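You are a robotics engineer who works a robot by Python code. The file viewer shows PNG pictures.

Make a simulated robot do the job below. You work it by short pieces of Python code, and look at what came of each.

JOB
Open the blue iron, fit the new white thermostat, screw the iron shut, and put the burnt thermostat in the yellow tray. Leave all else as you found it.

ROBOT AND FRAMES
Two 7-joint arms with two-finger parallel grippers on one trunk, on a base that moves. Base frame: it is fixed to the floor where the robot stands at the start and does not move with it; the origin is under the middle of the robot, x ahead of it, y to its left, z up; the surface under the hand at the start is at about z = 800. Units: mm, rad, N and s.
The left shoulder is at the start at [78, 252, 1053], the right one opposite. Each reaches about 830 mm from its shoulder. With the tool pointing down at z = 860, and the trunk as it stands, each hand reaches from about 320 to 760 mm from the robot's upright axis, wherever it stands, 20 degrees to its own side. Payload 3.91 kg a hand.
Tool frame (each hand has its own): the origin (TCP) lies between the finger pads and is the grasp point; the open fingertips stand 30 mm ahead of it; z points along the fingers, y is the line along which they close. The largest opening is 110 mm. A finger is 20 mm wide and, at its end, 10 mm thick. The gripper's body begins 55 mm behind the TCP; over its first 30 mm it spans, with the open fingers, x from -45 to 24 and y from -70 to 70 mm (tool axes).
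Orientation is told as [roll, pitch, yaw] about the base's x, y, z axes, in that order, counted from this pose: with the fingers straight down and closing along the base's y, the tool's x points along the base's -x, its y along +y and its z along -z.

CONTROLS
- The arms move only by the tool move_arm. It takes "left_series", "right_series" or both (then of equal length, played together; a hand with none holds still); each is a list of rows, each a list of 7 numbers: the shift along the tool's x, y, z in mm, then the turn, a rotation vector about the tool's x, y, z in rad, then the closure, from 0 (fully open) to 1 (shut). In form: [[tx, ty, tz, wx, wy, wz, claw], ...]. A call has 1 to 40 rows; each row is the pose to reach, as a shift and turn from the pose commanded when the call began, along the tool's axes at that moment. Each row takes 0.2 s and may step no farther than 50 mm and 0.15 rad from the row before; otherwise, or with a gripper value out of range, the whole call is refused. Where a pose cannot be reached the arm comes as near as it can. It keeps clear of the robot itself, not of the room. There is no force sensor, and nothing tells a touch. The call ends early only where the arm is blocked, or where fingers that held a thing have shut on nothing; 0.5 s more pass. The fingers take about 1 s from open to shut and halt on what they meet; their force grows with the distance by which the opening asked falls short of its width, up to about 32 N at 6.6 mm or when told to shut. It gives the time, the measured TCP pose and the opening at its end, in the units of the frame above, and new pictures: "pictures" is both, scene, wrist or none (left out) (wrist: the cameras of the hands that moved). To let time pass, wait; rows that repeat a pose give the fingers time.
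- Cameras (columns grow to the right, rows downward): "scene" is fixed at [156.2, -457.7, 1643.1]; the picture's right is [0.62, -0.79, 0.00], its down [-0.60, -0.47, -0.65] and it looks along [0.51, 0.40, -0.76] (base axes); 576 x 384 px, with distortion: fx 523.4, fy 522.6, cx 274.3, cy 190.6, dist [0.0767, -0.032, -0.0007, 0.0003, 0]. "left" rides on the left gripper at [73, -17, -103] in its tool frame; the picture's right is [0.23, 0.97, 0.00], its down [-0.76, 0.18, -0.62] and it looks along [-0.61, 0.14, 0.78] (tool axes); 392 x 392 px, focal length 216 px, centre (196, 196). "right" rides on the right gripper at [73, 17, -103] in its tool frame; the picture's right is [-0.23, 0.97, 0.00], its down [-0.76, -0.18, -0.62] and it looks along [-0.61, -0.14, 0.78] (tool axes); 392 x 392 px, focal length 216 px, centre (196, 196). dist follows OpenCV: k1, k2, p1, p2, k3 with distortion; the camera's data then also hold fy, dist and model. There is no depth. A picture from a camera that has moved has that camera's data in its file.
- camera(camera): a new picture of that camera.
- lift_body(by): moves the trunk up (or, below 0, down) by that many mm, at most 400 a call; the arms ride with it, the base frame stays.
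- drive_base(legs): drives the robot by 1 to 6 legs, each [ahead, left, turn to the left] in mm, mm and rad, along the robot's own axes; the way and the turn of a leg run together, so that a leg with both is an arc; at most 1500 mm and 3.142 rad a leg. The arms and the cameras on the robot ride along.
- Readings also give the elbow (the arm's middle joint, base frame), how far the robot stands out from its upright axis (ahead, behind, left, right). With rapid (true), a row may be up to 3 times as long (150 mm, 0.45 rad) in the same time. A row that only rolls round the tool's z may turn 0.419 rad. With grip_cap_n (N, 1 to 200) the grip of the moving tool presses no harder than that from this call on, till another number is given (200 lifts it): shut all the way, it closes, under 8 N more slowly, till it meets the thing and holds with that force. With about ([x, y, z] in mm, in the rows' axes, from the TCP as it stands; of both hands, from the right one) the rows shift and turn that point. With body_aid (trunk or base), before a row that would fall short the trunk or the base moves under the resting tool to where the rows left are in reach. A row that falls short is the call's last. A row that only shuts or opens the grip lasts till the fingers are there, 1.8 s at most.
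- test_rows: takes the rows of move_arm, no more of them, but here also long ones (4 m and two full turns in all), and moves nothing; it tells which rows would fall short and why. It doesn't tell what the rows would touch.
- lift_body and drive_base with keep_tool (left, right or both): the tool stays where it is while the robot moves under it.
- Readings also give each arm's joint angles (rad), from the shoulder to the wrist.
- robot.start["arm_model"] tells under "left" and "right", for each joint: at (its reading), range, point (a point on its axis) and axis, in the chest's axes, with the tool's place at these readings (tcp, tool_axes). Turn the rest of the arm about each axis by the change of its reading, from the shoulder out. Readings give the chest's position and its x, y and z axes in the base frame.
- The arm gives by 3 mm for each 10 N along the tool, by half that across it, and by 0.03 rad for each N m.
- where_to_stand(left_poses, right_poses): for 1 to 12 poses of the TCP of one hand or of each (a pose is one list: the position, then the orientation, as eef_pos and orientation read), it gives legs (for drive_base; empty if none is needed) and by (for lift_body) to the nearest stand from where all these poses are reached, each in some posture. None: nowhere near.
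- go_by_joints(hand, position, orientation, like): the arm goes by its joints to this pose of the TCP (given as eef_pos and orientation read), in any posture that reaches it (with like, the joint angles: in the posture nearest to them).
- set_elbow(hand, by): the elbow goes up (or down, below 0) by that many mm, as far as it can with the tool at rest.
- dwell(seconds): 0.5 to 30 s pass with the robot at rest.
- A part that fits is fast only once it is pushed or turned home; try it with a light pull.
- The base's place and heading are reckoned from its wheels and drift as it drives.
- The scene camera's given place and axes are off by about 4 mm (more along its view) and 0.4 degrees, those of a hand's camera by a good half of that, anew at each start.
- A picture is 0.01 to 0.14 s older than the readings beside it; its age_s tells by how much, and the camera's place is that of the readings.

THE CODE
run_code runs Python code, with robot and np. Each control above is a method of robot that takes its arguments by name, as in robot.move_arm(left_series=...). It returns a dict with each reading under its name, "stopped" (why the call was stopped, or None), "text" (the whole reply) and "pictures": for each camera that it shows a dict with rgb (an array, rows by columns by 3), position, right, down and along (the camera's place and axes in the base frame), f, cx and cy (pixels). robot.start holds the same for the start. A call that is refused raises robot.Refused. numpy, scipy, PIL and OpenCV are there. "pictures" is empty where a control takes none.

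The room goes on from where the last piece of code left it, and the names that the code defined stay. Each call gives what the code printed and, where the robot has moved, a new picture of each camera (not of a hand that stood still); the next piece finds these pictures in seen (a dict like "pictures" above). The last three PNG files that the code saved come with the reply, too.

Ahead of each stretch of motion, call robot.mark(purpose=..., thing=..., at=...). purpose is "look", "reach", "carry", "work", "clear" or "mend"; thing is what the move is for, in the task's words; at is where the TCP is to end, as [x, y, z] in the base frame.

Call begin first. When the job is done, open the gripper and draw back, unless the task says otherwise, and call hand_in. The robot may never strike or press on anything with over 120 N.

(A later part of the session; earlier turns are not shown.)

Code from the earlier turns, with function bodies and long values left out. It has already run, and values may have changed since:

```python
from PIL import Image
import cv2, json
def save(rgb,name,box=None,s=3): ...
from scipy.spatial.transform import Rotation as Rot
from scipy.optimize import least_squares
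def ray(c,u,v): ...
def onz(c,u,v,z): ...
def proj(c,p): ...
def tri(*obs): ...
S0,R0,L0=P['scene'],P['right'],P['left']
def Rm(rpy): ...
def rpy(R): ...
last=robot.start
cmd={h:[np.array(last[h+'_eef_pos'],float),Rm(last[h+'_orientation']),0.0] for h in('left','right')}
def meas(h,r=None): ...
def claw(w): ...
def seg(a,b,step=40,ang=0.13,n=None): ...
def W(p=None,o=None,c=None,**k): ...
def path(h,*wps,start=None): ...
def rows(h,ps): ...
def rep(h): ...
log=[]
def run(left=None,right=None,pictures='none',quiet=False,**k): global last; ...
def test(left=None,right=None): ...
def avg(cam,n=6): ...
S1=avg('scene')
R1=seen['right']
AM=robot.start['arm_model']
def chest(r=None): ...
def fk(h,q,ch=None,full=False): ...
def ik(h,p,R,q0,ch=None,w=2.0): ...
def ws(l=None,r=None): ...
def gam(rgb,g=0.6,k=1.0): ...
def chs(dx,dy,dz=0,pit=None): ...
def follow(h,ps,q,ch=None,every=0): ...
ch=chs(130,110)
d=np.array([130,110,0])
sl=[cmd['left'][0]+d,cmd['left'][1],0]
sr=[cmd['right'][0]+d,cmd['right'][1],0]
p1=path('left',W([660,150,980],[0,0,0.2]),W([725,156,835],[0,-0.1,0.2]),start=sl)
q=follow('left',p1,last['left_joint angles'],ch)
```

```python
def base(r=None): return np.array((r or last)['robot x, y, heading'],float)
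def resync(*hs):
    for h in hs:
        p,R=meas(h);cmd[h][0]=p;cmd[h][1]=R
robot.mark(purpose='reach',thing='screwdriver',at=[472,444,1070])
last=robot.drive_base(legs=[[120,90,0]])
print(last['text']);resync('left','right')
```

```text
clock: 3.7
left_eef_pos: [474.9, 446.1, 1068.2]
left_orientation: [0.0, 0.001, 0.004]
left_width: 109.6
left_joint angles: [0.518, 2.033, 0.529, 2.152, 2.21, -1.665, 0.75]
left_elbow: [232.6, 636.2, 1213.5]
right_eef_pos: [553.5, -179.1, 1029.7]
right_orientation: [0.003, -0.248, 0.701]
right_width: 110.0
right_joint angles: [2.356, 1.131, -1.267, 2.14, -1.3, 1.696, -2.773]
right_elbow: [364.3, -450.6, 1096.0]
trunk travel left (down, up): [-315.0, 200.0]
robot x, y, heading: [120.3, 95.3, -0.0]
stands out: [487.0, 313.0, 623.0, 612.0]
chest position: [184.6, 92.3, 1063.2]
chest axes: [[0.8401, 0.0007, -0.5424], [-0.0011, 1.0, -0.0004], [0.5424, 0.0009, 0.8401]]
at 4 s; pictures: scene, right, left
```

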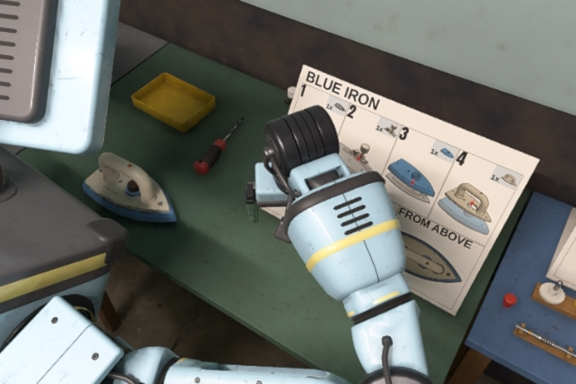

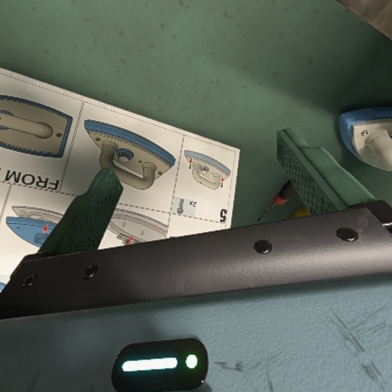

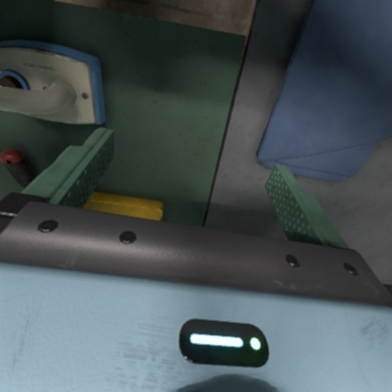

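```python
S2=avg('scene');L2=avg('left');R2=avg('right')
def shifted(c,d): c=dict(c);c['position']=np.array(c['position'])+d;return c
d=np.array([123,91.3,0])
print('chest corner',tri((shifted(S1,d),97,352),(S2,128,235)))
print('head corner',tri((shifted(S1,d),60,266),(S2,98,152)))
print('rear screw',tri((L2,85,96),(L0,142,175.5)),tri((L2,85,96),(L0,142,175.5),(S1,70+270/9,140+272/9)))
print('butt',tri((L2,10,157),(S2,180+195/9,70+878/9)))
p1=path('left',W([660,150,980],[0,0,0.2]),W([725,156,835],[0,-0.1,0.2]))
test(left=p1)
rng=np.random.default_rng(0)
def sols(h,p,o,n=25,ch=None):
    rg=np.array(AM[h]['range']);out=[];R=Rm(o) if np.ndim(o)==1 else o
    for i in range(n):
        q,e=ik(h,np.array(p,float),R,rng.uniform(rg[:,0],rg[:,1]),ch,w=0.3)
        if e<1: out.append((float(np.min(np.minimum(q-rg[:,0],rg[:,1]-q))),q,fk(h,q,ch,True)[2][3]))
    out.sort(key=lambda t:-t[0])
    print(h,p,len(out))
    for m,q,e in out[:6]: print('   ',round(m,2),q,e.round())
    return out
_=sols('left',[725,156,835],[0,-0.1,0.2])
_=sols('left',[600,150,1000],[0,1.47,1.57])
_=sols('left',[600,150,1000],[0,1.47,2.1])
_=sols('right',[725,156,835],[0,-0.1,0.2])
_=sols('right',[600,150,1000],[0,1.47,-1.9])
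_=sols('left',[520,290,1000],[0,0,0])
_=sols('left',[528,124,1000],[0,0,0])
_=sols('right',[520,290,1000],[0,0,-1.5])
```

```text
chest corner (array([ 346.949,  -72.356, 1097.283]), [0.3, 0.3])
head corner (array([ 367.209,  -34.738, 1206.903]), [0.6, 0.6])
rear screw (array([523.428, 287.718, 823.75 ]), [0.9, 0.9]) (array([520.015, 289.132, 828.076]), [2.4, 0.4, 2.1])
butt (array([666.433, 139.331, 813.907]), [3.0, 3.0])
left hand would fall short: row 8, 9, 10, 11, 12, 13, 14 (row 8: joint 2 at its end (1 is at the shoulder); short by 22.0 mm and 0.017 rad; another posture of the arm reaches the last pose; with body_aid the robot looks for a place from which the rows are in reach)
left [725, 156, 835] 10
    0.64 [ 2.288  0.24  -1.889  1.328 -1.46   1.302 -1.878] [ 529.  396. 1090.]
    0.63 [ 2.315  0.231 -1.932  1.328  1.719 -1.273  1.26 ] [ 529.  393. 1098.]
    0.62 [ 2.211  0.26  -1.765  1.328 -1.561  1.385 -1.872] [ 530.  402. 1068.]
    0.51 [ 2.107  0.271 -1.601  1.328 -1.691  1.494 -1.879] [ 530.  405. 1039.]
    0.28 [ 1.882  0.238 -1.242  1.328 -1.982  1.723 -1.941] [522. 395. 976.]
    0.17 [ 1.772  0.19  -1.058  1.328  0.994 -1.835  1.139] [515. 382. 945.]
left [600, 150, 1000] 20
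    0.53 [ 1.443  0.744 -0.77   1.986  2.125 -0.802  2.317] [413. 554. 901.]
    0.53 [ 1.479  0.769 -0.821  1.986  2.169 -0.77   2.287] [414. 560. 911.]
    0.53 [ 1.6    0.836 -0.987  1.986  2.316 -0.679  2.179] [416. 574. 941.]
    0.53 [ 1.282  0.572 -0.514  1.986 -1.228  1.009 -0.698] [408. 512. 851.]
    0.53 [ 1.612  0.841 -1.003  1.986 -0.811  0.672 -0.974] [417. 576. 944.]
    0.53 [ 2.268  0.909 -1.827  1.986  0.115  0.506 -1.751] [ 427.  589. 1073.]
left [600, 150, 1000] 23
    0.18 [-0.537  2.27   0.922  2.337  2.44   0.434  2.375] [ 417.  584. 1139.]
    0.18 [-0.895  2.167  1.333  2.337 -0.197 -0.319 -1.399] [ 411.  604. 1067.]
    0.18 [-0.359  2.387  0.704  2.337 -0.875 -0.564 -0.5  ] [ 420.  558. 1186.]
    0.18 [-0.36   2.386  0.706  2.337 -0.874 -0.562 -0.502] [ 420.  559. 1186.]
    0.18 [ 1.222  0.691 -0.619  2.337 -2.174  0.719  0.184] [382. 543. 854.]
    0.18 [ 1.395  0.833 -0.837  2.337 -2.271  0.558  0.389] [391. 576. 903.]
right [725, 156, 835] 14
    0.31 [ 2.031 -0.089 -1.463  0.972  1.336 -1.538  0.854] [ 529. -100. 1019.]
    0.3 [ 2.2   -0.098 -1.783  0.972 -1.478  1.358 -2.275] [ 530.  -98. 1064.]
    0.3 [ 2.234 -0.106 -1.849  0.973  1.733 -1.32   0.862] [ 529.  -95. 1074.]
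    0.23 [ 2.371 -0.166 -2.127  0.972 -1.101  1.168 -2.333] [ 521.  -79. 1110.]
    0.17 [ 2.455 -0.229 -2.317  0.972 -0.869  1.075 -2.401] [ 512.  -62. 1131.]
    0.11 [ 2.509 -0.286 -2.457  0.972 -0.683  1.016 -2.47 ] [ 503.  -47. 1143.]
right [600, 150, 1000] 18
    0.38 [ 1.232  0.24  -0.636  2.13  -2.139  0.925 -0.102] [ 421. -221.  808.]
    0.38 [ 1.312  0.333 -0.735  2.13  -2.136  0.816 -0.012] [ 434. -249.  830.]
    0.38 [ 1.747  0.595 -1.239  2.13   0.794 -0.411 -2.611] [ 474. -323.  949.]
    0.29 [ 2.363  0.59  -1.923  2.13   2.574  0.319  2.226] [ 489. -321. 1106.]
    0.25 [ 2.634  0.458 -2.232  2.13   2.228  0.52   2.751] [ 483. -285. 1182.]
    0.22 [ 1.016 -0.18  -0.322  2.13   0.897 -1.341  2.717] [367. -91. 770.]
left [520, 290, 1000] 12
    0.29 [-0.563  2.276  1.539  2.174 -1.168  1.657 -1.822] [ 418.  579. 1152.]
    0.28 [-0.41   2.288  1.362  2.174 -1.122  1.559 -1.866] [ 405.  576. 1181.]
    0.24 [-0.232  2.327  1.153  2.174  2.084 -1.44   1.213] [ 388.  568. 1215.]
    0.24 [-0.231  2.327  1.153  2.174 -1.057  1.44  -1.929] [ 388.  568. 1215.]
    0.23 [ 2.395  0.857 -1.389  2.174  1.923 -1.777  1.368] [ 432.  577. 1117.]
    0.2 [ 2.347  0.85  -1.333  2.174 -1.231  1.809 -1.762] [ 436.  575. 1108.]
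left [528, 124, 1000] 9
    0.32 [ 2.423  0.344 -1.442  1.917  1.896 -1.687  1.608] [ 511.  429. 1145.]
    0.24 [ 2.728  0.334 -1.77   1.917  2.095 -1.405  1.481] [ 475.  426. 1226.]
    0.22 [ 2.751  0.329 -1.795  1.917  2.113 -1.384  1.468] [ 471.  425. 1232.]
    0.16 [ 2.265  0.311 -1.27   1.917 -1.341  1.845 -1.488] [ 523.  419. 1100.]
    0.14 [ 2.827  0.31  -1.877  1.917 -0.969  1.317 -1.717] [ 459.  419. 1251.]
    0.09 [ 2.193  0.287 -1.192  1.917 -1.385  1.922 -1.471] [ 527.  412. 1079.]
right [520, 290, 1000] 0
at 4 s; pictures: scene
```

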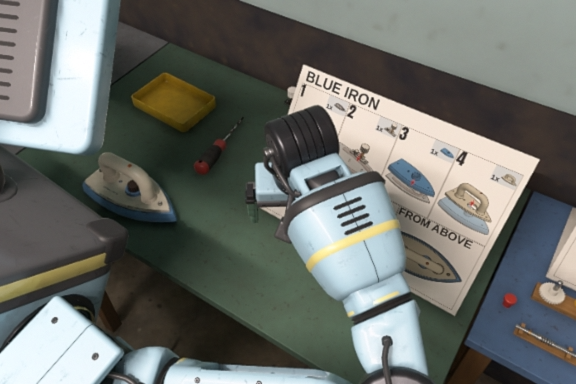

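```python
def chb(x,y,th,dz=0):
    cp,cR=chest(robot.start);Rz=Rot.from_euler('z',th).as_matrix()
    return Rz@(cp-[1.2,1.1,0])+[x,y,dz],Rz@cR
ws(r=[[520,290,1000,0,0,0],[528,124,1000,0,0,0],[520,290,1080,0,0,0],[528,124,1080,0,0,0]])
for st in[(120,95,0.2),(120,95,0.35),(60,110,0.35),(60,110,0.5)]:
    print(st)
    for p in([520,290,1000],[520,290,1080],[528,124,1000]):
        q,e=ik('right',np.array(p,float),Rm([0,0,-1.3]),np.array([2.5,0.1,-1.5,1.5,-1.2,1.6,0]),chb(*st));print('  R',p,q,round(e,1),fk('right',q,chb(*st),True)[2][3].round())
    for p in([725,156,835],[525,200,900]):
        q,e=ik('left',np.array(p,float),Rm([0,-0.1,0.2]),np.array([2.3,0.2,-1.9,1.3,1.7,-1.3,1.2]),chb(*st));print('  L',p,q,round(e,1))
def crop(c,p,name,r=25,s=16,g=0.7):
    u,v=proj(c,p) if len(p)==3 else p
    u0,v0=int(round(u))-r,int(round(v))-r
    save(gam(c['rgb'],g),name,(u0,v0,u0+2*r,v0+2*r),s);print(name,'origin',u0,v0,'scale',s)
crop(L2,(60,85),'a.png',60,9)
crop(R0,(314,88),'b.png',20,20)
crop(R2,(130,160),'c.png',110,5)
```

```text
legs: [[0.0, 75.0, 0.0]]
by: 100.0
(120, 95, 0.2)
  R [520, 290, 1000] [ 2.484 -0.089 -1.538  1.416 -1.236  1.623 -0.122] 0.0 [ 537.  -17. 1164.]
  R [520, 290, 1080] [ 2.601 -0.12  -1.449  1.267 -1.15   1.757 -0.187] 0.0 [ 518.  -11. 1201.]
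  R [528, 124, 1000] [ 2.481  0.413 -1.51   1.956 -1.21   1.633 -0.078] 0.0 [ 559. -182. 1160.]
  L [725, 156, 835] [ 2.231 -0.119 -1.858  0.941  1.732 -1.334  1.043] 0.0
  L [525, 200, 900] [ 2.495  0.302 -1.813  2.001  1.725 -1.323  1.651] 0.0
(120, 95, 0.35)
  R [520, 290, 1000] [ 2.485  0.106 -1.553  1.591 -1.23   1.616  0.005] 0.0 [ 576.  -13. 1166.]
  R [520, 290, 1080] [ 2.596  0.076 -1.466  1.451 -1.132  1.75  -0.053] 0.0 [ 558.   -9. 1203.]
  R [528, 124, 1000] [ 2.499  0.604 -1.514  2.099 -1.186  1.643  0.026] 0.0 [ 591. -176. 1157.]
  L [725, 156, 835] [ 2.086 -0.351 -1.577  0.673  1.448 -1.455  0.881] 9.9
  L [525, 200, 900] [ 2.466  0.126 -1.776  1.851  1.739 -1.328  1.534] 0.0
(60, 110, 0.35)
  R [520, 290, 1000] [ 2.462  0.17  -1.574  1.489 -1.261  1.646 -0.161] 0.0 [ 525.  -17. 1158.]
  R [520, 290, 1080] [ 2.571  0.129 -1.495  1.344 -1.179  1.784 -0.218] 0.0 [ 508.   -9. 1194.]
  R [528, 124, 1000] [ 2.475  0.668 -1.542  1.965 -1.239  1.685 -0.172] 0.0 [ 530. -181. 1145.]
  L [725, 156, 835] [ 2.084 -0.351 -1.572  0.619  1.439 -1.364  0.828] 59.9
  L [525, 200, 900] [ 2.427  0.017 -1.779  1.575  1.759 -1.353  1.371] 0.0
(60, 110, 0.5)
  R [520, 290, 1000] [ 2.473  0.384 -1.584  1.67  -1.255  1.649 -0.045] 0.0 [ 561.  -14. 1157.]
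  R [520, 290, 1080] [ 2.579  0.343 -1.505  1.531 -1.161  1.789 -0.094] 0.0 [ 545.   -8. 1192.]
  R [528, 124, 1000] [ 2.497  0.885 -1.538  2.109 -1.219  1.716 -0.089] 0.0 [ 555. -179. 1135.]
  L [725, 156, 835] [ 2.073 -0.351 -1.571  0.813  1.411 -1.293  0.874] 107.7
  L [525, 200, 900] [ 2.403 -0.176 -1.746  1.395  1.769 -1.372  1.241] 0.0
a.png origin 0 25 scale 9
b.png origin 294 68 scale 20
c.png origin 20 50 scale 5
at 4 s; pictures: scene, a.png, b.png, c.png
```

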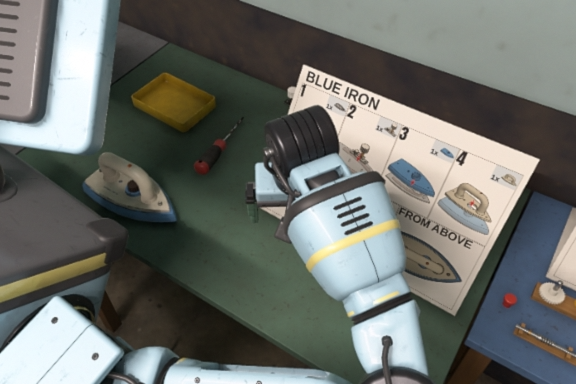

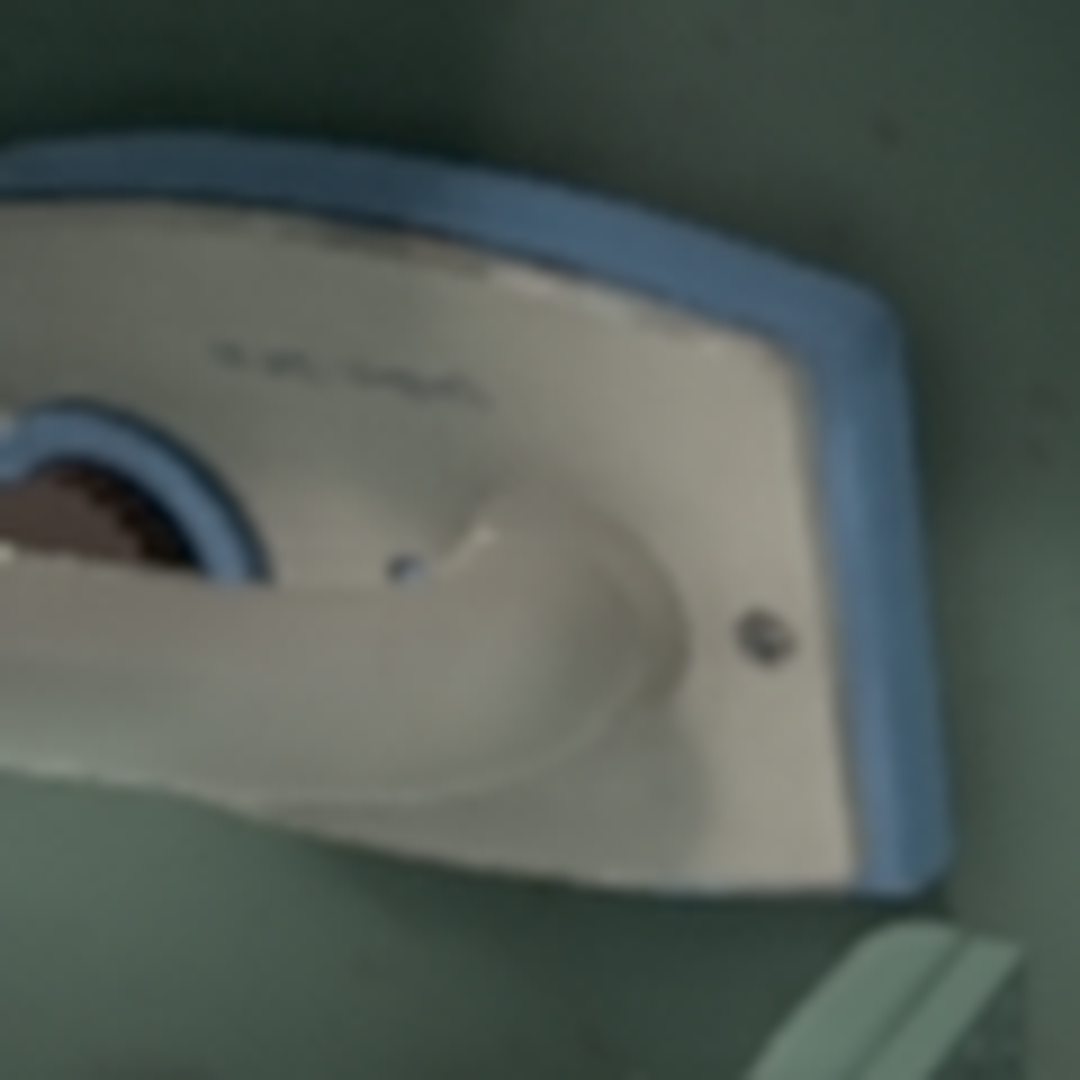

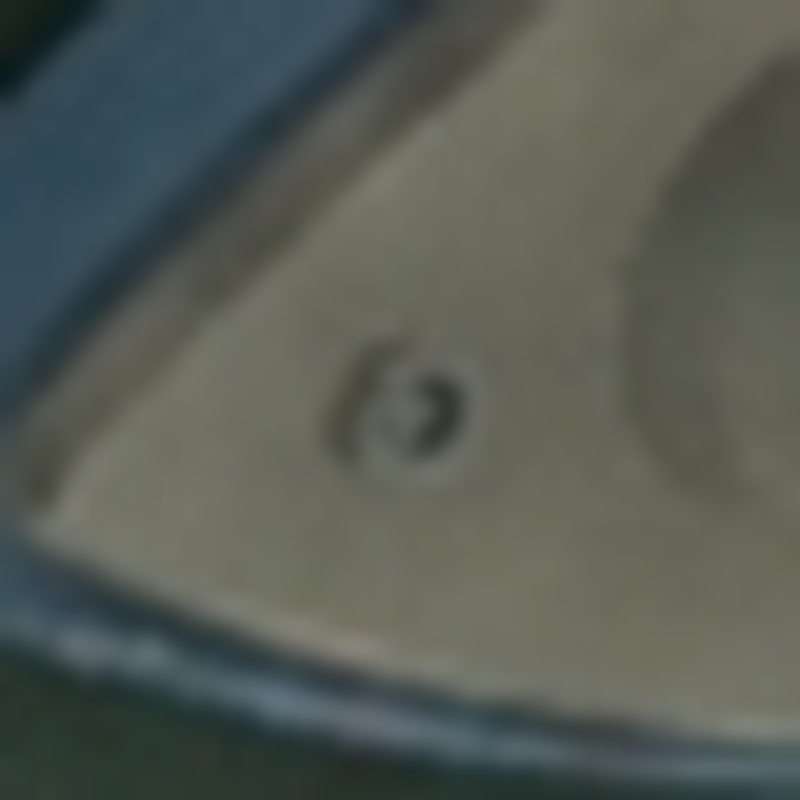

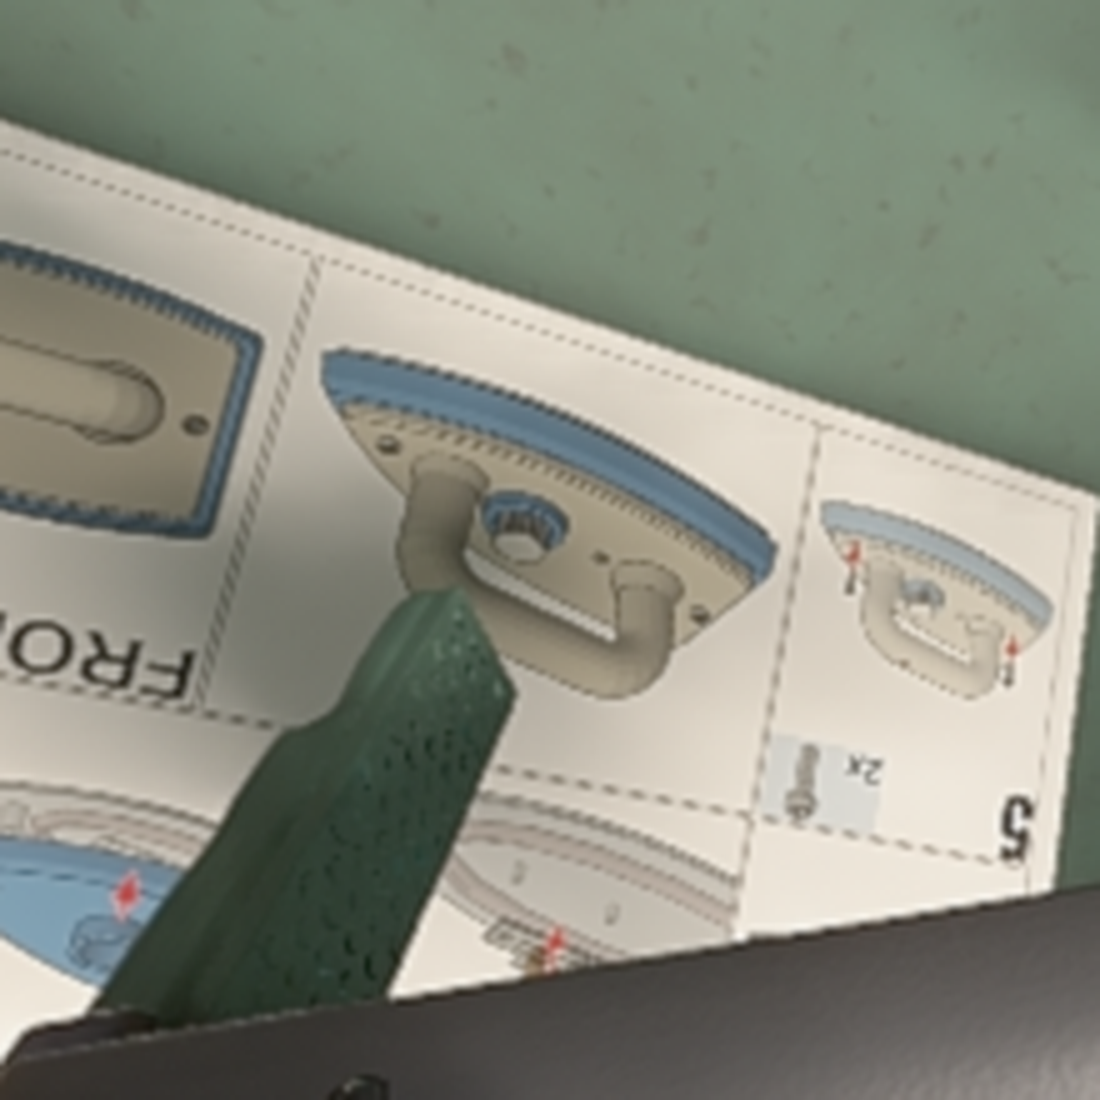

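```python
qa=np.array(last['left_joint angles'])
qb,e=ik('left',np.array([670,150,950.]),Rm([0,0,0.2]),np.array([2.4,0.25,-1.6,1.6,1.8,-1.5,1.4]));print(qb,e)
for t in np.linspace(0,1,11):
    p,R,pts=fk('left',qa+(qb-qa)*t,full=True);print(round(t,1),p.round(),rpy(R),pts[3].round(),pts[5].round())
```

```text
[ 2.39   0.312 -1.658  1.471  1.804 -1.584  1.35 ] 0.004017759482513524
0.0 [ 474.  446. 1069.] [ 0.     0.001 -0.   ] [ 236.  636. 1212.] [ 475.  446. 1259.]
0.1 [ 485.  484. 1054.] [-0.181 -0.013  0.199] [ 215.  661. 1159.] [ 476.  517. 1241.]
0.2 [ 501.  503. 1027.] [-0.353  0.037  0.333] [ 216.  675. 1101.] [ 486.  567. 1205.]
0.3 [526. 499. 995.] [-0.491  0.124  0.393] [ 237.  676. 1047.] [ 511.  590. 1161.]
0.4 [558. 471. 967.] [-0.586  0.216  0.388] [ 277.  666. 1005.] [ 549.  581. 1121.]
0.5 [591. 421. 947.] [-0.628  0.29   0.339] [328. 645. 980.] [ 595.  541. 1094.]
0.6 [619. 358. 937.] [-0.61   0.332  0.274] [384. 613. 976.] [ 639.  477. 1085.]
0.7 [638. 291. 936.] [-0.526  0.333  0.22 ] [438. 573. 992.] [ 670.  395. 1091.]
0.8 [650. 228. 938.] [-0.383  0.284  0.192] [ 481.  525. 1026.] [ 684.  308. 1107.]
0.9 [658. 180. 941.] [-0.2    0.175  0.19 ] [ 509.  473. 1074.] [ 683.  223. 1125.]
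1.0 [670. 150. 950.] [-0.  -0.   0.2] [ 518.  418. 1129.] [ 670.  150. 1140.]
at 4 s; pictures: none, as the robot has not moved
```

```python
def gj(h,p,o,like=None):
    global last
    k={} if like is None else dict(like=[float(x) for x in like])
    last=robot.go_by_joints(hand=h,position=[float(x) for x in p],orientation=[float(x) for x in o],**k)
    if last['stopped']: print(last['text'])
    cmd[h][0]=np.array(p,float);cmd[h][1]=Rm(o);rep(h)
robot.mark(purpose='reach',thing='screwdriver',at=[705,152,960])
gj('left',[705,152,960],[0,-0.1,0.2],qb)
```

```text
left pos [705.2 152.  960.4] rpy [ 0.001 -0.099  0.198] w 109.6 | err [0.2 0.  0.4] [ 0.001  0.001 -0.002] | q [2.381, 0.279, -1.621, 1.377, 1.695, -1.6, 1.292] elbow [520.9, 408.8, 1124.0]
at 9 s; pictures: scene, left
```

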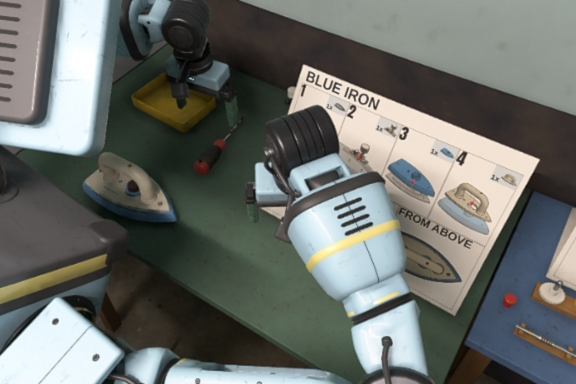

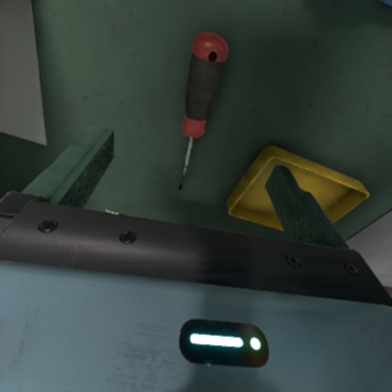

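```python
from PIL import ImageDraw
def view(c,name,box,s=None,g=0.7,pts=None,step=10,lines=None,k=1.0):
    # enlarged crop with pixel ticks (pixel centre i is drawn at (i+0.5-u0)*s)
    u0,v0,u1,v1=[int(x) for x in box]; s=s or max(1,int(1000/max(u1-u0,v1-v0)))
    im=Image.fromarray(gam(c['rgb'],g,k).astype(np.uint8)).crop((u0,v0,u1,v1)).resize(((u1-u0)*s,(v1-v0)*s),Image.BICUBIC)
    d=ImageDraw.Draw(im);X=lambda u:(u+.5-u0)*s;Y=lambda v:(v+.5-v0)*s
    for u in range(-(-u0//step)*step,u1,step): d.line([X(u),0,X(u),8],fill='yellow');d.text((X(u)+2,8),str(u),fill='yellow')
    for v in range(-(-v0//step)*step,v1,step): d.line([0,Y(v),8,Y(v)],fill='yellow');d.text((10,Y(v)-5),str(v),fill='yellow')
    for p in (pts if pts is not None else []):
        u,v=proj(c,p) if len(p)==3 else p
        d.line([X(u)-6,Y(v),X(u)+6,Y(v)],fill='magenta');d.line([X(u),Y(v)-6,X(u),Y(v)+6],fill='magenta')
    for L in (lines or []):
        L=np.array(L);uv=proj(c,L) if L.shape[1]==3 else L
        d.line([(X(u),Y(v)) for u,v in uv],fill='cyan')
    im.save(name);print(name,'origin',(u0,v0),'scale',s)
    return lambda x,y:(x/s+u0-.5,y/s+v0-.5)
L3=avg('left');S3=avg('scene')
fa=view(L3,'a.png',(100,20,300,220))
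fb=view(S1,'b.png',(180,105,260,185))
```

```text
a.png origin (100, 20) scale 5
b.png origin (180, 105) scale 12
at 9 s; pictures: a.png, b.png
```

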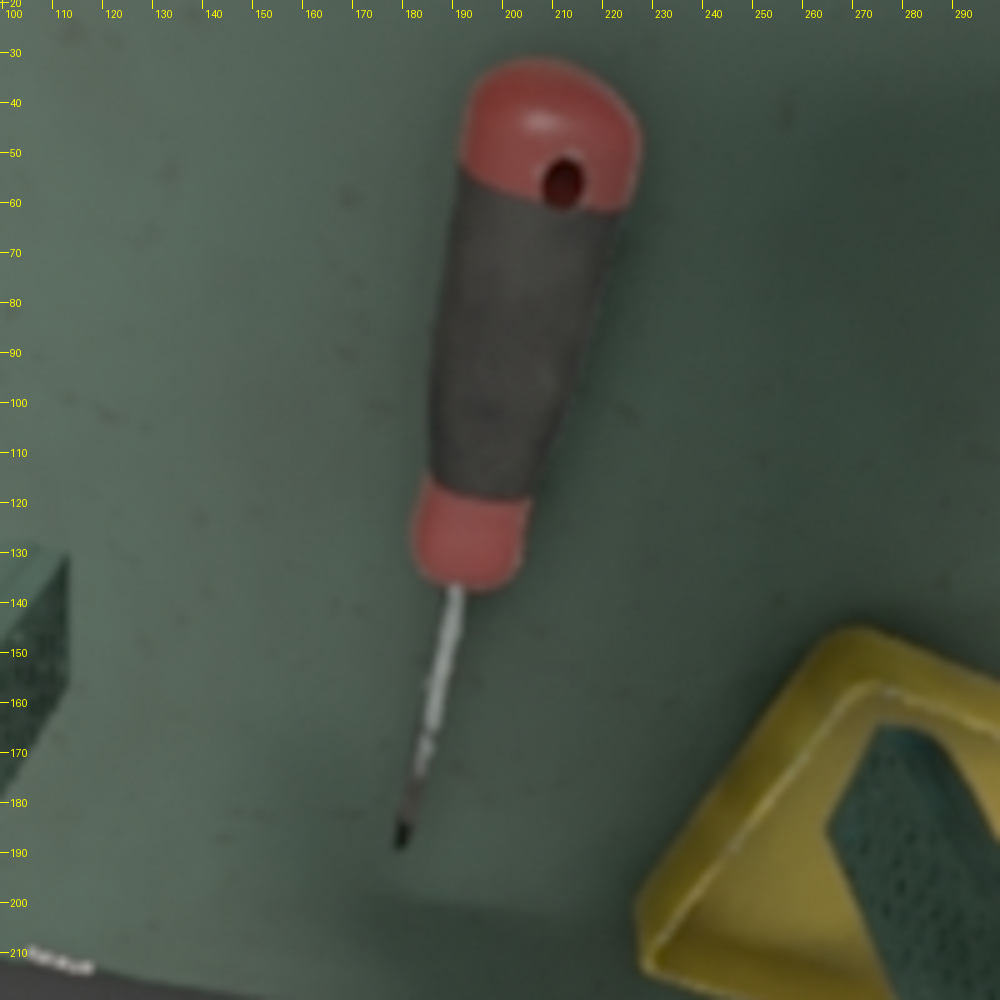

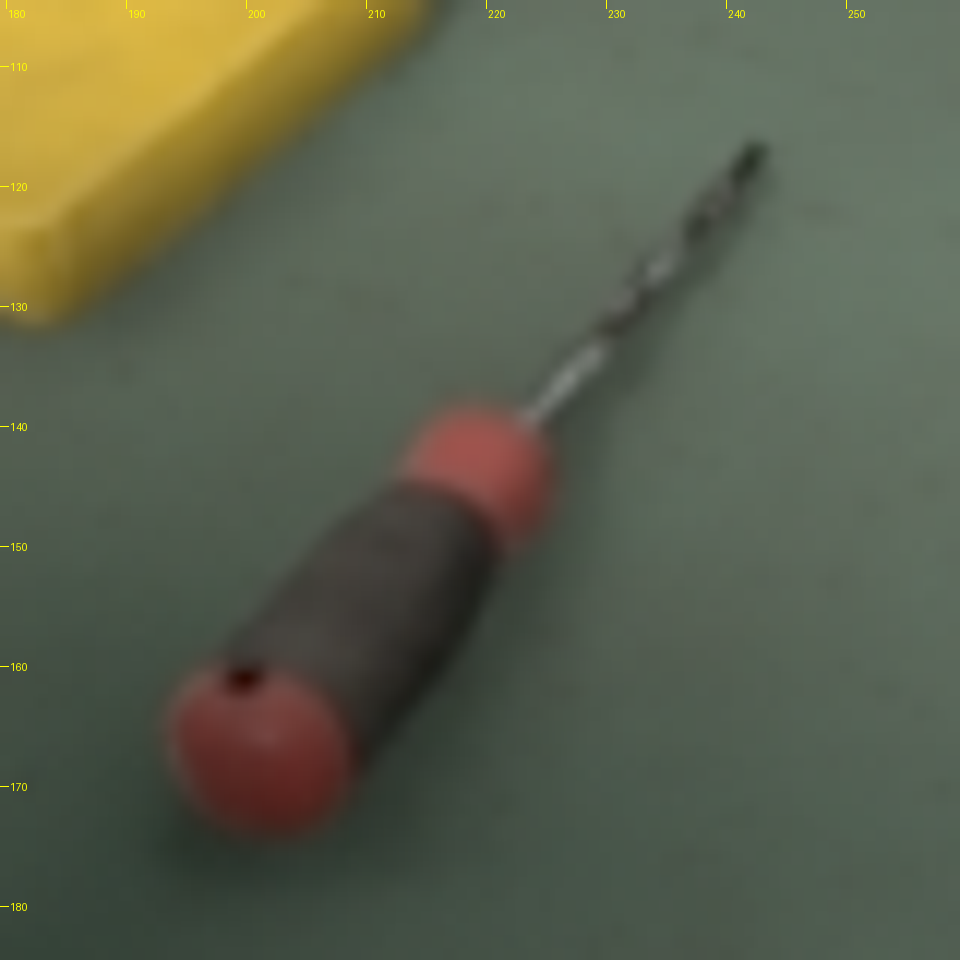

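```python
print('tip',tri((L3,*fa(400,850)),(S1,*fb(760,143))))
print('hole',tri((L3,*fa(563,184)),(S1,*fb(244,679))))
print('buttball',tri((L3,*fa(552,135)),(S1,*fb(262,752))))
print('collar',tri((L3,*fa(468,535)),(S1,*fb(482,480))))
print('traycorner top',tri((L3,*fa(872,684)),(S1,*fb(45,225))),'bottom',tri((L3,*fa(855,628)),(S1,*fb(42,325))))
for z in(810,815):
  for n,a,b in[('cap',(460,160),(627,208)),('mid',(440,300),(595,335)),('mid2',(430,370),(575,400)),('neck',(428,472),(531,497)),('col',(411,525),(523,550))]:
    A=onz(L3,*fa(*a),z);B=onz(L3,*fa(*b),z);print(z,n,(A+B)/2,np.linalg.norm(A-B))
  print(onz(L3,*fa(560,60),z),onz(L3,*fa(457,590),z),onz(L3,*fa(400,850),z))
print('white',tri((L3,112,214),(S1,292,91)))
```

```text
tip (array([859.14 , 189.473, 793.848]), [0.1, 0.1])
hole (array([666.591, 147.342, 824.408]), [1.6, 1.6])
buttball (array([663.305, 142.955, 810.671]), [2.4, 2.4])
collar (array([746.585, 163.614, 801.764]), [1.1, 1.1])
traycorner top (array([733.751, 267.826, 818.034]), [4.6, 4.6]) bottom (array([732.356, 270.542, 790.86 ]), [3.3, 3.3])
810 cap [669.181 146.757 810.   ] 33.6403235460209
810 mid [692.902 152.512 810.   ] 33.29475647920113
810 mid2 [706.571 155.426 810.   ] 32.3354609528381
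810 neck [729.054 160.01  810.   ] 24.670792547710487
810 col [742.305 162.687 810.   ] 27.6866707481938
[650.707 140.631 810.   ] [756.192 165.969 810.   ] [844.718 185.224 810.   ]
815 cap [668.327 146.233 815.   ] 32.95490538086155
815 mid [691.565 151.87  815.   ] 32.61637920782377
815 mid2 [704.956 154.725 815.   ] 31.676629230082643
815 neck [726.981 159.215 815.   ] 24.168127662875317
815 col [739.961 161.838 815.   ] 27.12255765226485
[650.23  140.231 815.   ] [753.566 165.053 815.   ] [840.288 183.916 815.   ]
white (array([936.794, 105.492, 841.365]), [17.6, 17.6])
at 9 s; pictures: none, as the robot has not moved
```

```python
robot.mark(purpose='reach',thing='screwdriver',at=[733,161,830])
r=run(left=path('left',W([733,161,870],[0,0,0.228],claw(56),step=30)))
L4=avg('left')
fa2=view(L4,'a.png',(80,0,310,230))
```

```text
left pos [732.5 160.4 869.5] rpy [0.    0.001 0.231] w 56.1 | err [-0.5 -0.6 -0.5] [-0.     0.001  0.003] | q [2.213, 0.232, -1.67, 1.192, 1.665, -1.52, 1.182] elbow [530.3, 393.9, 1072.0]
a.png origin (80, 0) scale 4
at 10 s; pictures: scene, left, a.png
```

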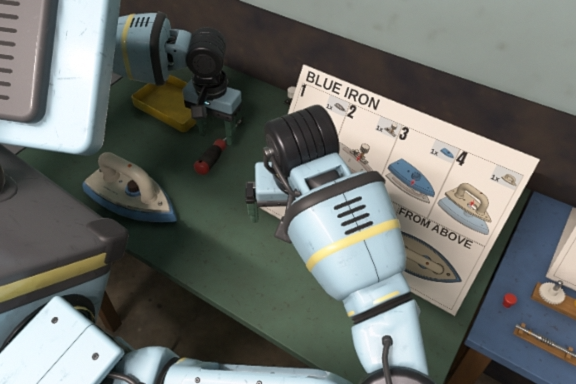

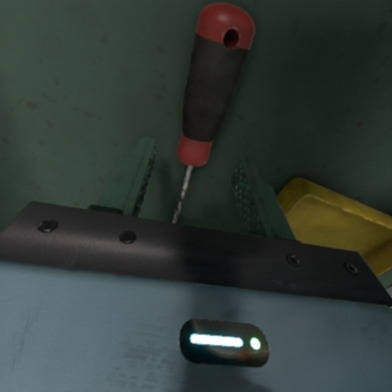

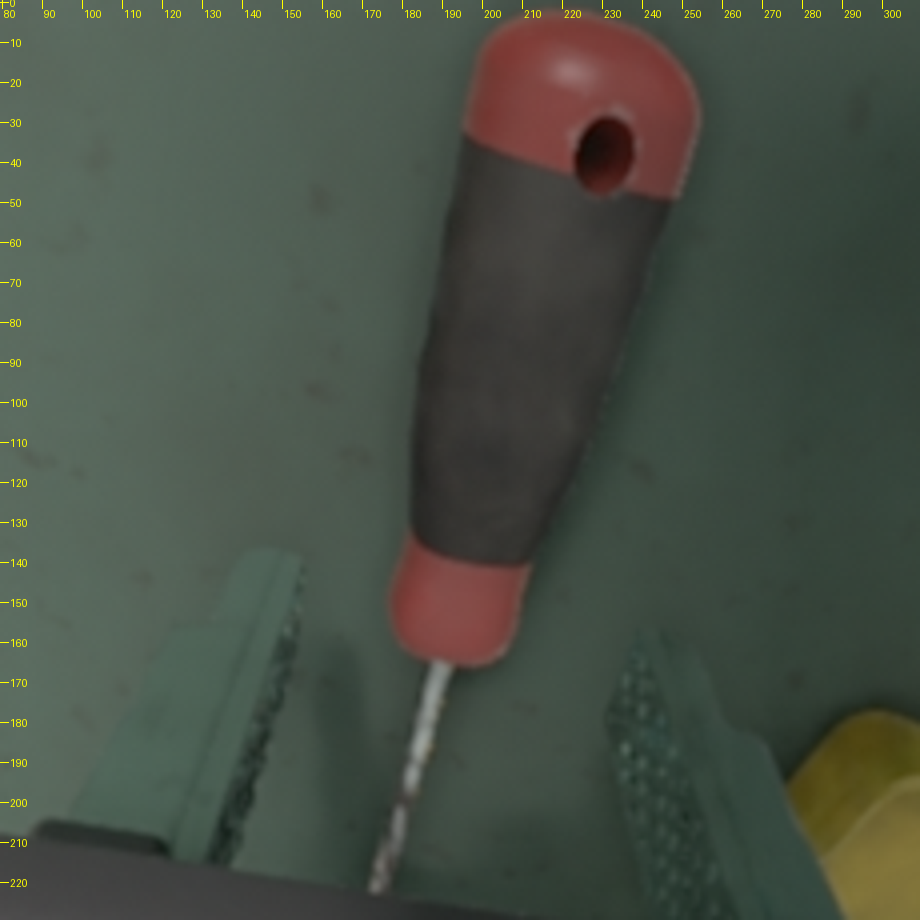

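```python
print('hole',tri((L3,*fa(563,184)),(L4,*fa2(605,156))))
print('collar',tri((L3,*fa(468,535)),(L4,*fa2(455,612))))
print('spot',tri((L3,*fa(348,199)),(L4,*fa2(320,199))),tri((L3,*fa(626,412)),(L4,*fa2(643,467))),tri((L3,*fa(168,176)),(L4,*fa2(97,158))),tri((L3,*fa(787,118)),(L4,*fa2(858,108))))
def ortho(c,x0,x1,y0,y1,z,res=0.5):
    xs=np.arange(x1,x0,-res);ys=np.arange(y1,y0,-res);Y,X=np.meshgrid(ys,xs)
    uv=proj(c,np.c_[X.ravel(),Y.ravel(),np.full(X.size,z)]).astype(np.float32)
    return cv2.remap(np.asarray(c['rgb'],np.float32),uv[:,0].reshape(X.shape),uv[:,1].reshape(X.shape),cv2.INTER_CUBIC)
for z in(805,810,815):
  for n,a,b in[('cap',(463,132),(683,196)),('neck',(410,530),(530,563)),('col',(390,598),(519,627))]:
    A=onz(L4,*fa2(*a),z);B=onz(L4,*fa2(*b),z);print(z,n,(A+B)/2,np.linalg.norm(A-B))
```

```text
hole (array([663.154, 146.3  , 836.914]), [0.5, 0.5])
collar (array([743.337, 163.14 , 806.535]), [0.1, 0.1])
spot (array([686.333, 112.881, 814.954]), [0.1, 0.1]) (array([700.882, 182.894, 805.946]), [0.9, 0.9]) (array([697.065,  80.519, 813.312]), [0.6, 0.6]) (array([640.664, 182.95 , 805.263]), [1.4, 1.4])
805 cap [665.535 146.466 805.   ] 36.38462157567666
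805 neck [729.521 159.956 805.   ] 25.47277463010033
805 col [744.258 163.594 805.   ] 28.451670278607864
810 cap [665.54  145.894 810.   ] 35.30367619315509
810 neck [727.625 158.983 810.   ] 24.71600770704329
810 col [741.924 162.513 810.   ] 27.60640378191722
815 cap [665.545 145.321 815.   ] 34.22273081063347
815 neck [725.729 158.009 815.   ] 23.95924078398622
815 col [739.59  161.432 815.   ] 26.76113728522652
at 10 s; pictures: none, as the robot has not moved
```

```python
fc=view(L2,'a.png',(0,130,180,240),g=0.6)
def hp(im,s=8):
    g=np.asarray(im,np.float32).mean(2);return cv2.GaussianBlur(g,(0,0),1.5)/(cv2.GaussianBlur(g,(0,0),s)+1)-1
ims=[np.clip(128+900*hp(ortho(c,600,800,20,260,797,0.6)),0,255) for c in(L2,L3,L4,S1)]
Image.fromarray(np.vstack([np.hstack(ims[:2]),np.hstack(ims[2:])]).astype(np.uint8)).save('b.png')
```

```text
a.png origin (0, 130) scale 5
at 10 s; pictures: a.png, b.png
```

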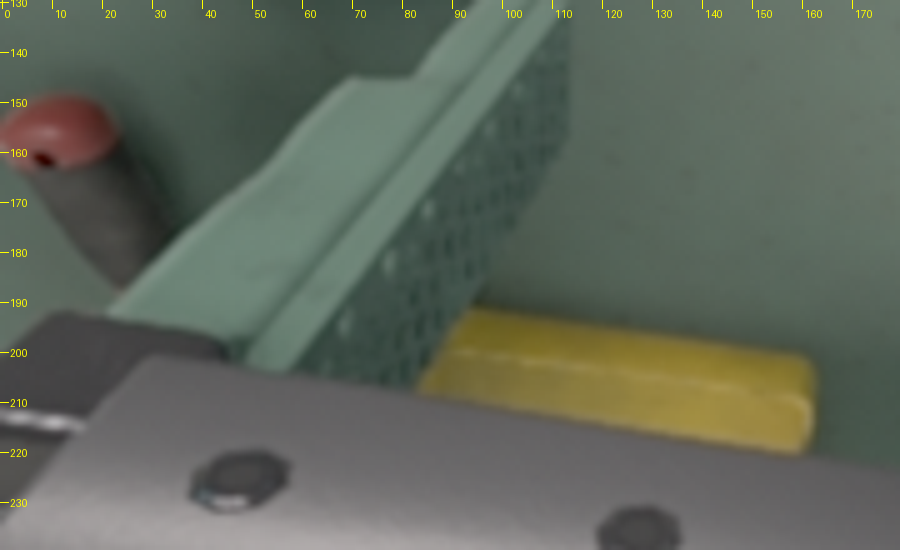

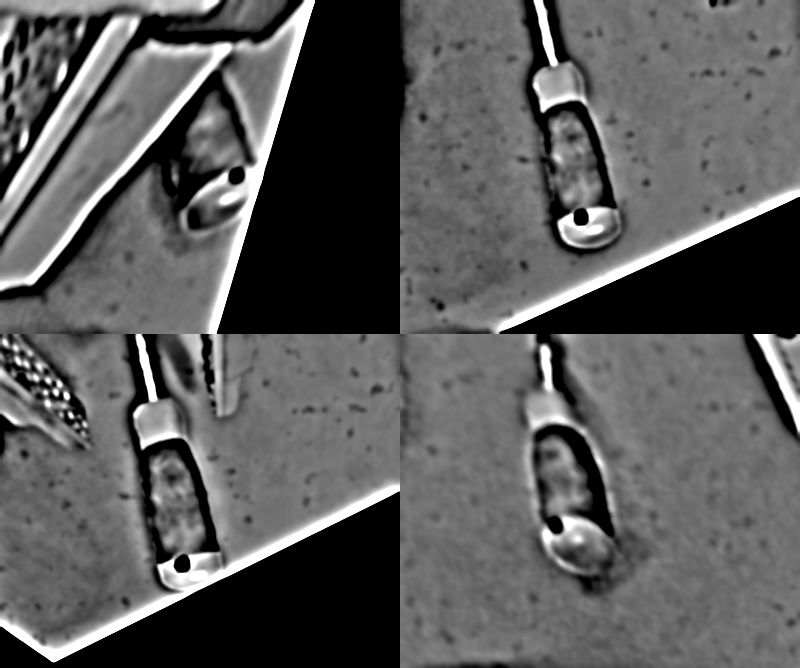

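```python
print('hole',tri((L2,*fc(43,159)),(L3,*fa(563,184))),tri((L2,*fc(43,159)),(L4,*fa2(605,156))))
def greenmask(o):
    m=(o[...,1]>o[...,0]*1.15)&(o[...,1]>o[...,2]*1.05)&(o[...,1]>10)
    return cv2.erode(m.astype(np.uint8),np.ones((25,25),np.uint8))>0
def sweep(c1,c2,box,zs,res=0.6,R=14):
    for z in zs:
        a=ortho(c1,*box,z,res);b=ortho(c2,*box,z,res)
        A=(np.clip(hp(a,6),-.06,.06)*greenmask(a)).astype(np.float32);B=(np.clip(hp(b,6),-.06,.06)*greenmask(b)).astype(np.float32)
        m=cv2.matchTemplate(A,B[R:-R,R:-R],cv2.TM_CCORR_NORMED);_,mx,_,loc=cv2.minMaxLoc(m)
        print(z,round(mx,3),'c1-c2 dx,dy',-(loc[1]-R)*res,-(loc[0]-R)*res)
sweep(L3,L4,(600,790,20,260),np.arange(786,816,3.))
print()
sweep(L0,L2,(410,700,300,500),np.arange(786,816,4.))
```

```text
hole (array([664.717, 147.835, 833.397]), [1.1, 1.1]) (array([664.329, 147.326, 833.468]), [1.7, 1.7])
786.0 0.791 c1-c2 dx,dy 2.4 0.6
789.0 0.788 c1-c2 dx,dy 1.7999999999999998 1.2
792.0 0.788 c1-c2 dx,dy 1.7999999999999998 1.2
795.0 0.784 c1-c2 dx,dy 1.7999999999999998 1.2
798.0 0.774 c1-c2 dx,dy 1.2 1.2
801.0 0.76 c1-c2 dx,dy 1.2 0.6
804.0 0.749 c1-c2 dx,dy 1.2 0.6
807.0 0.741 c1-c2 dx,dy 0.6 0.6
810.0 0.726 c1-c2 dx,dy 0.6 0.6
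813.0 0.705 c1-c2 dx,dy 0.6 0.0

786.0 0.683 c1-c2 dx,dy -1.2 0.6
790.0 0.676 c1-c2 dx,dy -3.0 -0.6
794.0 0.671 c1-c2 dx,dy -4.2 -1.2
798.0 0.666 c1-c2 dx,dy -5.3999999999999995 -2.4
802.0 0.66 c1-c2 dx,dy -6.6 -3.0
806.0 0.654 c1-c2 dx,dy -7.8 -4.2
810.0 0.645 c1-c2 dx,dy -8.4 -5.3999999999999995
814.0 0.626 c1-c2 dx,dy -8.4 -6.0
at 10 s; pictures: none, as the robot has not moved
```

```python
SDP=np.array([730,160,832.]);SDO=[0,0,0.228]
robot.mark(purpose='reach',thing='screwdriver',at=SDP.tolist())
r=run(left=path('left',W(SDP,SDO,claw(48),step=15),W(c=1.0)))
L5=avg('left',3)
fa=view(L5,'a.png',(80,0,310,230))
```

```text
left pos [729.4 159.4 832.3] rpy [0.002 0.002 0.231] w 27.1 | err [-0.6 -0.6  0.3] [0.001 0.002 0.003] | q [2.152, 0.236, -1.684, 1.204, 1.62, -1.471, 1.196] elbow [532.4, 392.9, 1055.0]
a.png origin (80, 0) scale 4
at 11 s; pictures: scene, left, a.png
```

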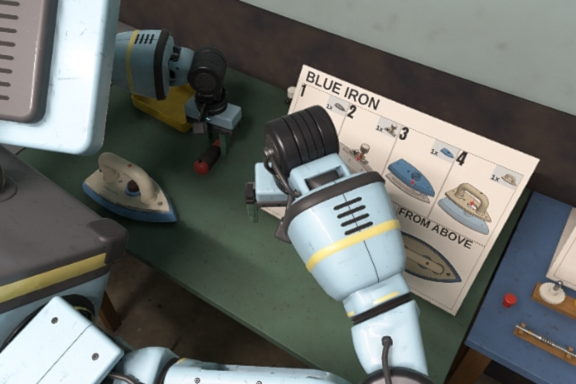

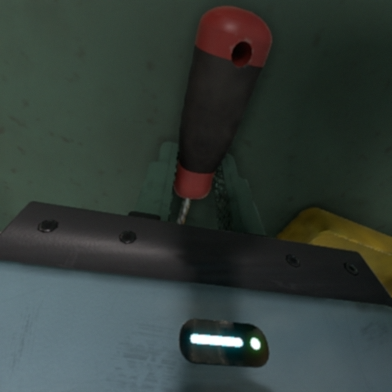

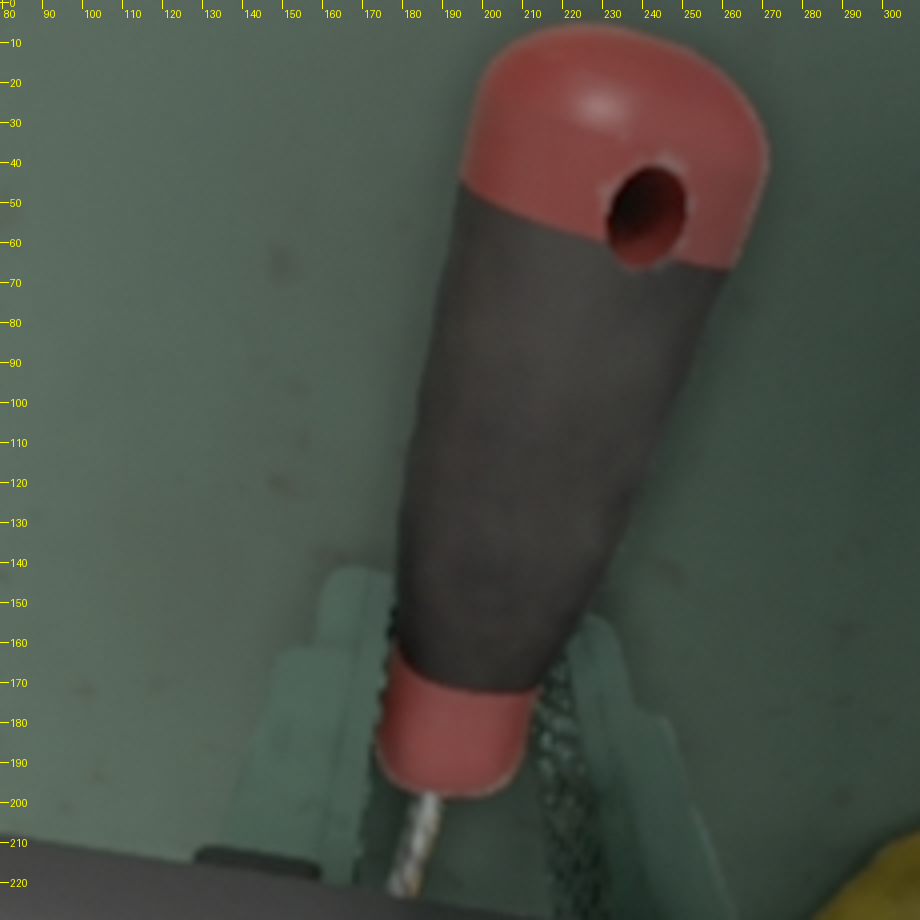

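```python
HO=np.array([615,170,990.]);HOR=Rm([0,np.pi/2,np.pi/2])
pl=path('left',W([725,160,880],step=30),W([690,165,960],[0,0.55,0.6]),W(HO,HOR))
pr=path('right',W([560,60,1070],[0,0,0],claw(75),n=len(pl)))
print(len(pl));test(pl,pr)
follow('left',pl,last['left_joint angles'],None,3);follow('right',pr,last['right_joint angles'])
```

```text
19
every row is in reach
   0 [ 2.188  0.246 -1.667  1.229  1.641 -1.505  1.206] 0.0
   3 [ 2.226  0.252 -1.584  1.152  1.822 -1.646  1.26 ] 0.0
   6 [ 2.221  0.263 -1.497  1.043  2.046 -1.775  1.393] 0.0
   9 [ 2.147  0.402 -1.394  1.168  2.237 -1.666  1.598] 0.0
   12 [ 2.013  0.591 -1.295  1.411  2.384 -1.387  1.757] 0.0
   15 [ 1.843  0.761 -1.203  1.664  2.511 -1.044  1.841] 0.0
   18 [ 1.623  0.885 -1.093  1.913  2.647 -0.662  1.834] 0.0
left end [615. 170. 990.] [ 1.623  0.885 -1.093  1.913  2.647 -0.662  1.834] maxerr 0.0 elbow [408.834 586.123 949.2  ]
right end [ 560.   60. 1070.] [ 2.552  0.315 -1.427  1.699 -1.143  1.775 -1.684] maxerr 0.0 elbow [ 499.177 -233.287 1185.564]
at 11 s; pictures: scene
```

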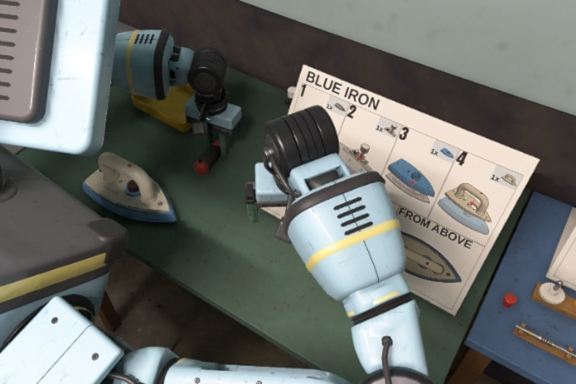

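```python
pr=path('right',W([560,150,1085],[0,0,0],claw(70),n=len(pl)))
x=test(pl,pr)
if 'every row' in x['text']:
    robot.mark(purpose='carry',thing='screwdriver',at=HO.tolist())
    r=run(pl,pr)
```

```text
every row is in reach
left pos [615.6 170.2 990.1] rpy [-2.09   1.566 -0.521] w 27.1 | err [0.6 0.2 0.1] [-0.002 -0.004 -0.002] | q [1.517, 0.843, -0.951, 1.904, 2.513, -0.716, 1.936] elbow [406.4, 578.4, 926.4]
right pos [ 562.6  150.6 1088.1] rpy [-0.    -0.001 -0.004] w 69.1 | err [2.6 0.6 3.1] [-0.    -0.001 -0.004] | q [2.59, 0.033, -1.431, 1.412, -1.145, 1.78, -1.682] elbow [501.3, -143.4, 1203.4]
at 16 s; pictures: scene, right, left
```

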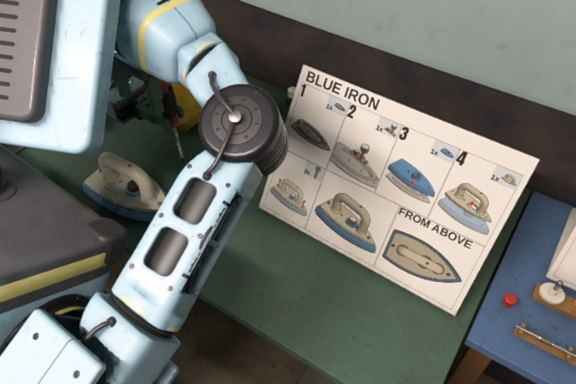

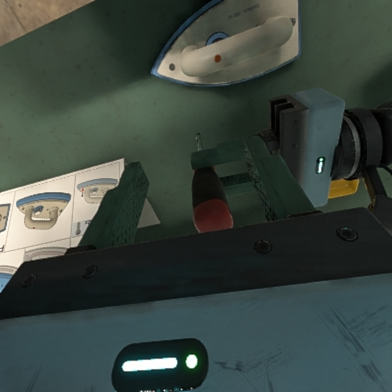

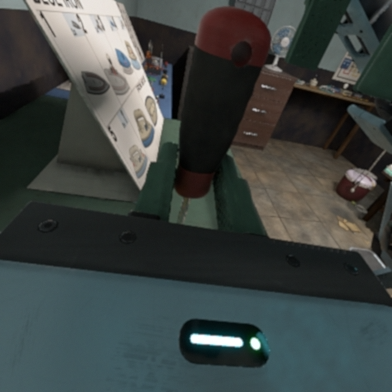

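```python
L6=avg('left');R6=avg('right');S6=avg('scene')
def camR(c): return np.array([c['right'],c['down'],c['along']]).T
def intool(c,p,R): return R.T@(np.array(c['position'])-p),Rot.from_matrix(R.T@camR(c)).as_rotvec()
np.set_printoptions(precision=4)
print(intool(L0,*meas('left',robot.start)))
print('cmd',intool(L3,np.array([705,152,960]),Rm([0,-0.1,0.2])))
print('cmd',intool(L4,np.array([733,161,870]),Rm([0,0,0.228])),'meas',intool(L4,*meas('left',log[1])))
print('cmd',intool(L5,SDP,Rm(SDO)),'meas',intool(L5,*meas('left',log[2])))
print('cmd',intool(L6,HO,HOR),'meas',intool(L6,*meas('left')))
print(intool(R0,*meas('right',robot.start)));print(intool(R1,*meas('right',log[0])));print(intool(R6,*meas('right')))
np.set_printoptions(precision=3)
fa=view(R6,'a.png',(140,115,270,245),g=0.6)
fb=view(S6,'b.png',(130,80,220,170),g=0.6)
fc=view(L6,'c.png',(130,0,392,262),g=0.5)
```

```text
(array([  73.633 ,  -16.253 , -100.3264]), array([-0.5679, -0.4521,  1.2876]))
cmd (array([  72.3746,  -14.9455, -103.1407]), array([-0.5655, -0.4517,  1.2892]))
cmd (array([  73.1981,  -17.7135, -103.3   ]), array([-0.5679, -0.449 ,  1.2855])) meas (array([  72.7306,  -17.0242, -103.7273]), array([-0.5681, -0.4508,  1.2881]))
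cmd (array([  74.0904,  -18.0197, -103.5   ]), array([-0.5689, -0.4466,  1.2864])) meas (array([  73.629 ,  -17.1445, -103.0874]), array([-0.5681, -0.4505,  1.2882]))
cmd (array([  73.1,  -18.9, -104.8]), array([-0.5689, -0.4506,  1.2892])) meas (array([  73.1728,  -18.4164, -104.4588]), array([-0.5696, -0.4523,  1.2842]))
(array([  72.4804,   16.6726, -102.9725]), array([-0.4769, -0.6025,  1.7246]))
(array([  72.7353,   15.8316, -102.2107]), array([-0.476 , -0.6015,  1.7216]))
(array([  73.8795,   19.8042, -100.3739]), array([-0.4781, -0.6034,  1.7216]))
a.png origin (140, 115) scale 7
b.png origin (130, 80) scale 11
c.png origin (130, 0) scale 3
at 16 s; pictures: a.png, b.png, c.png
```

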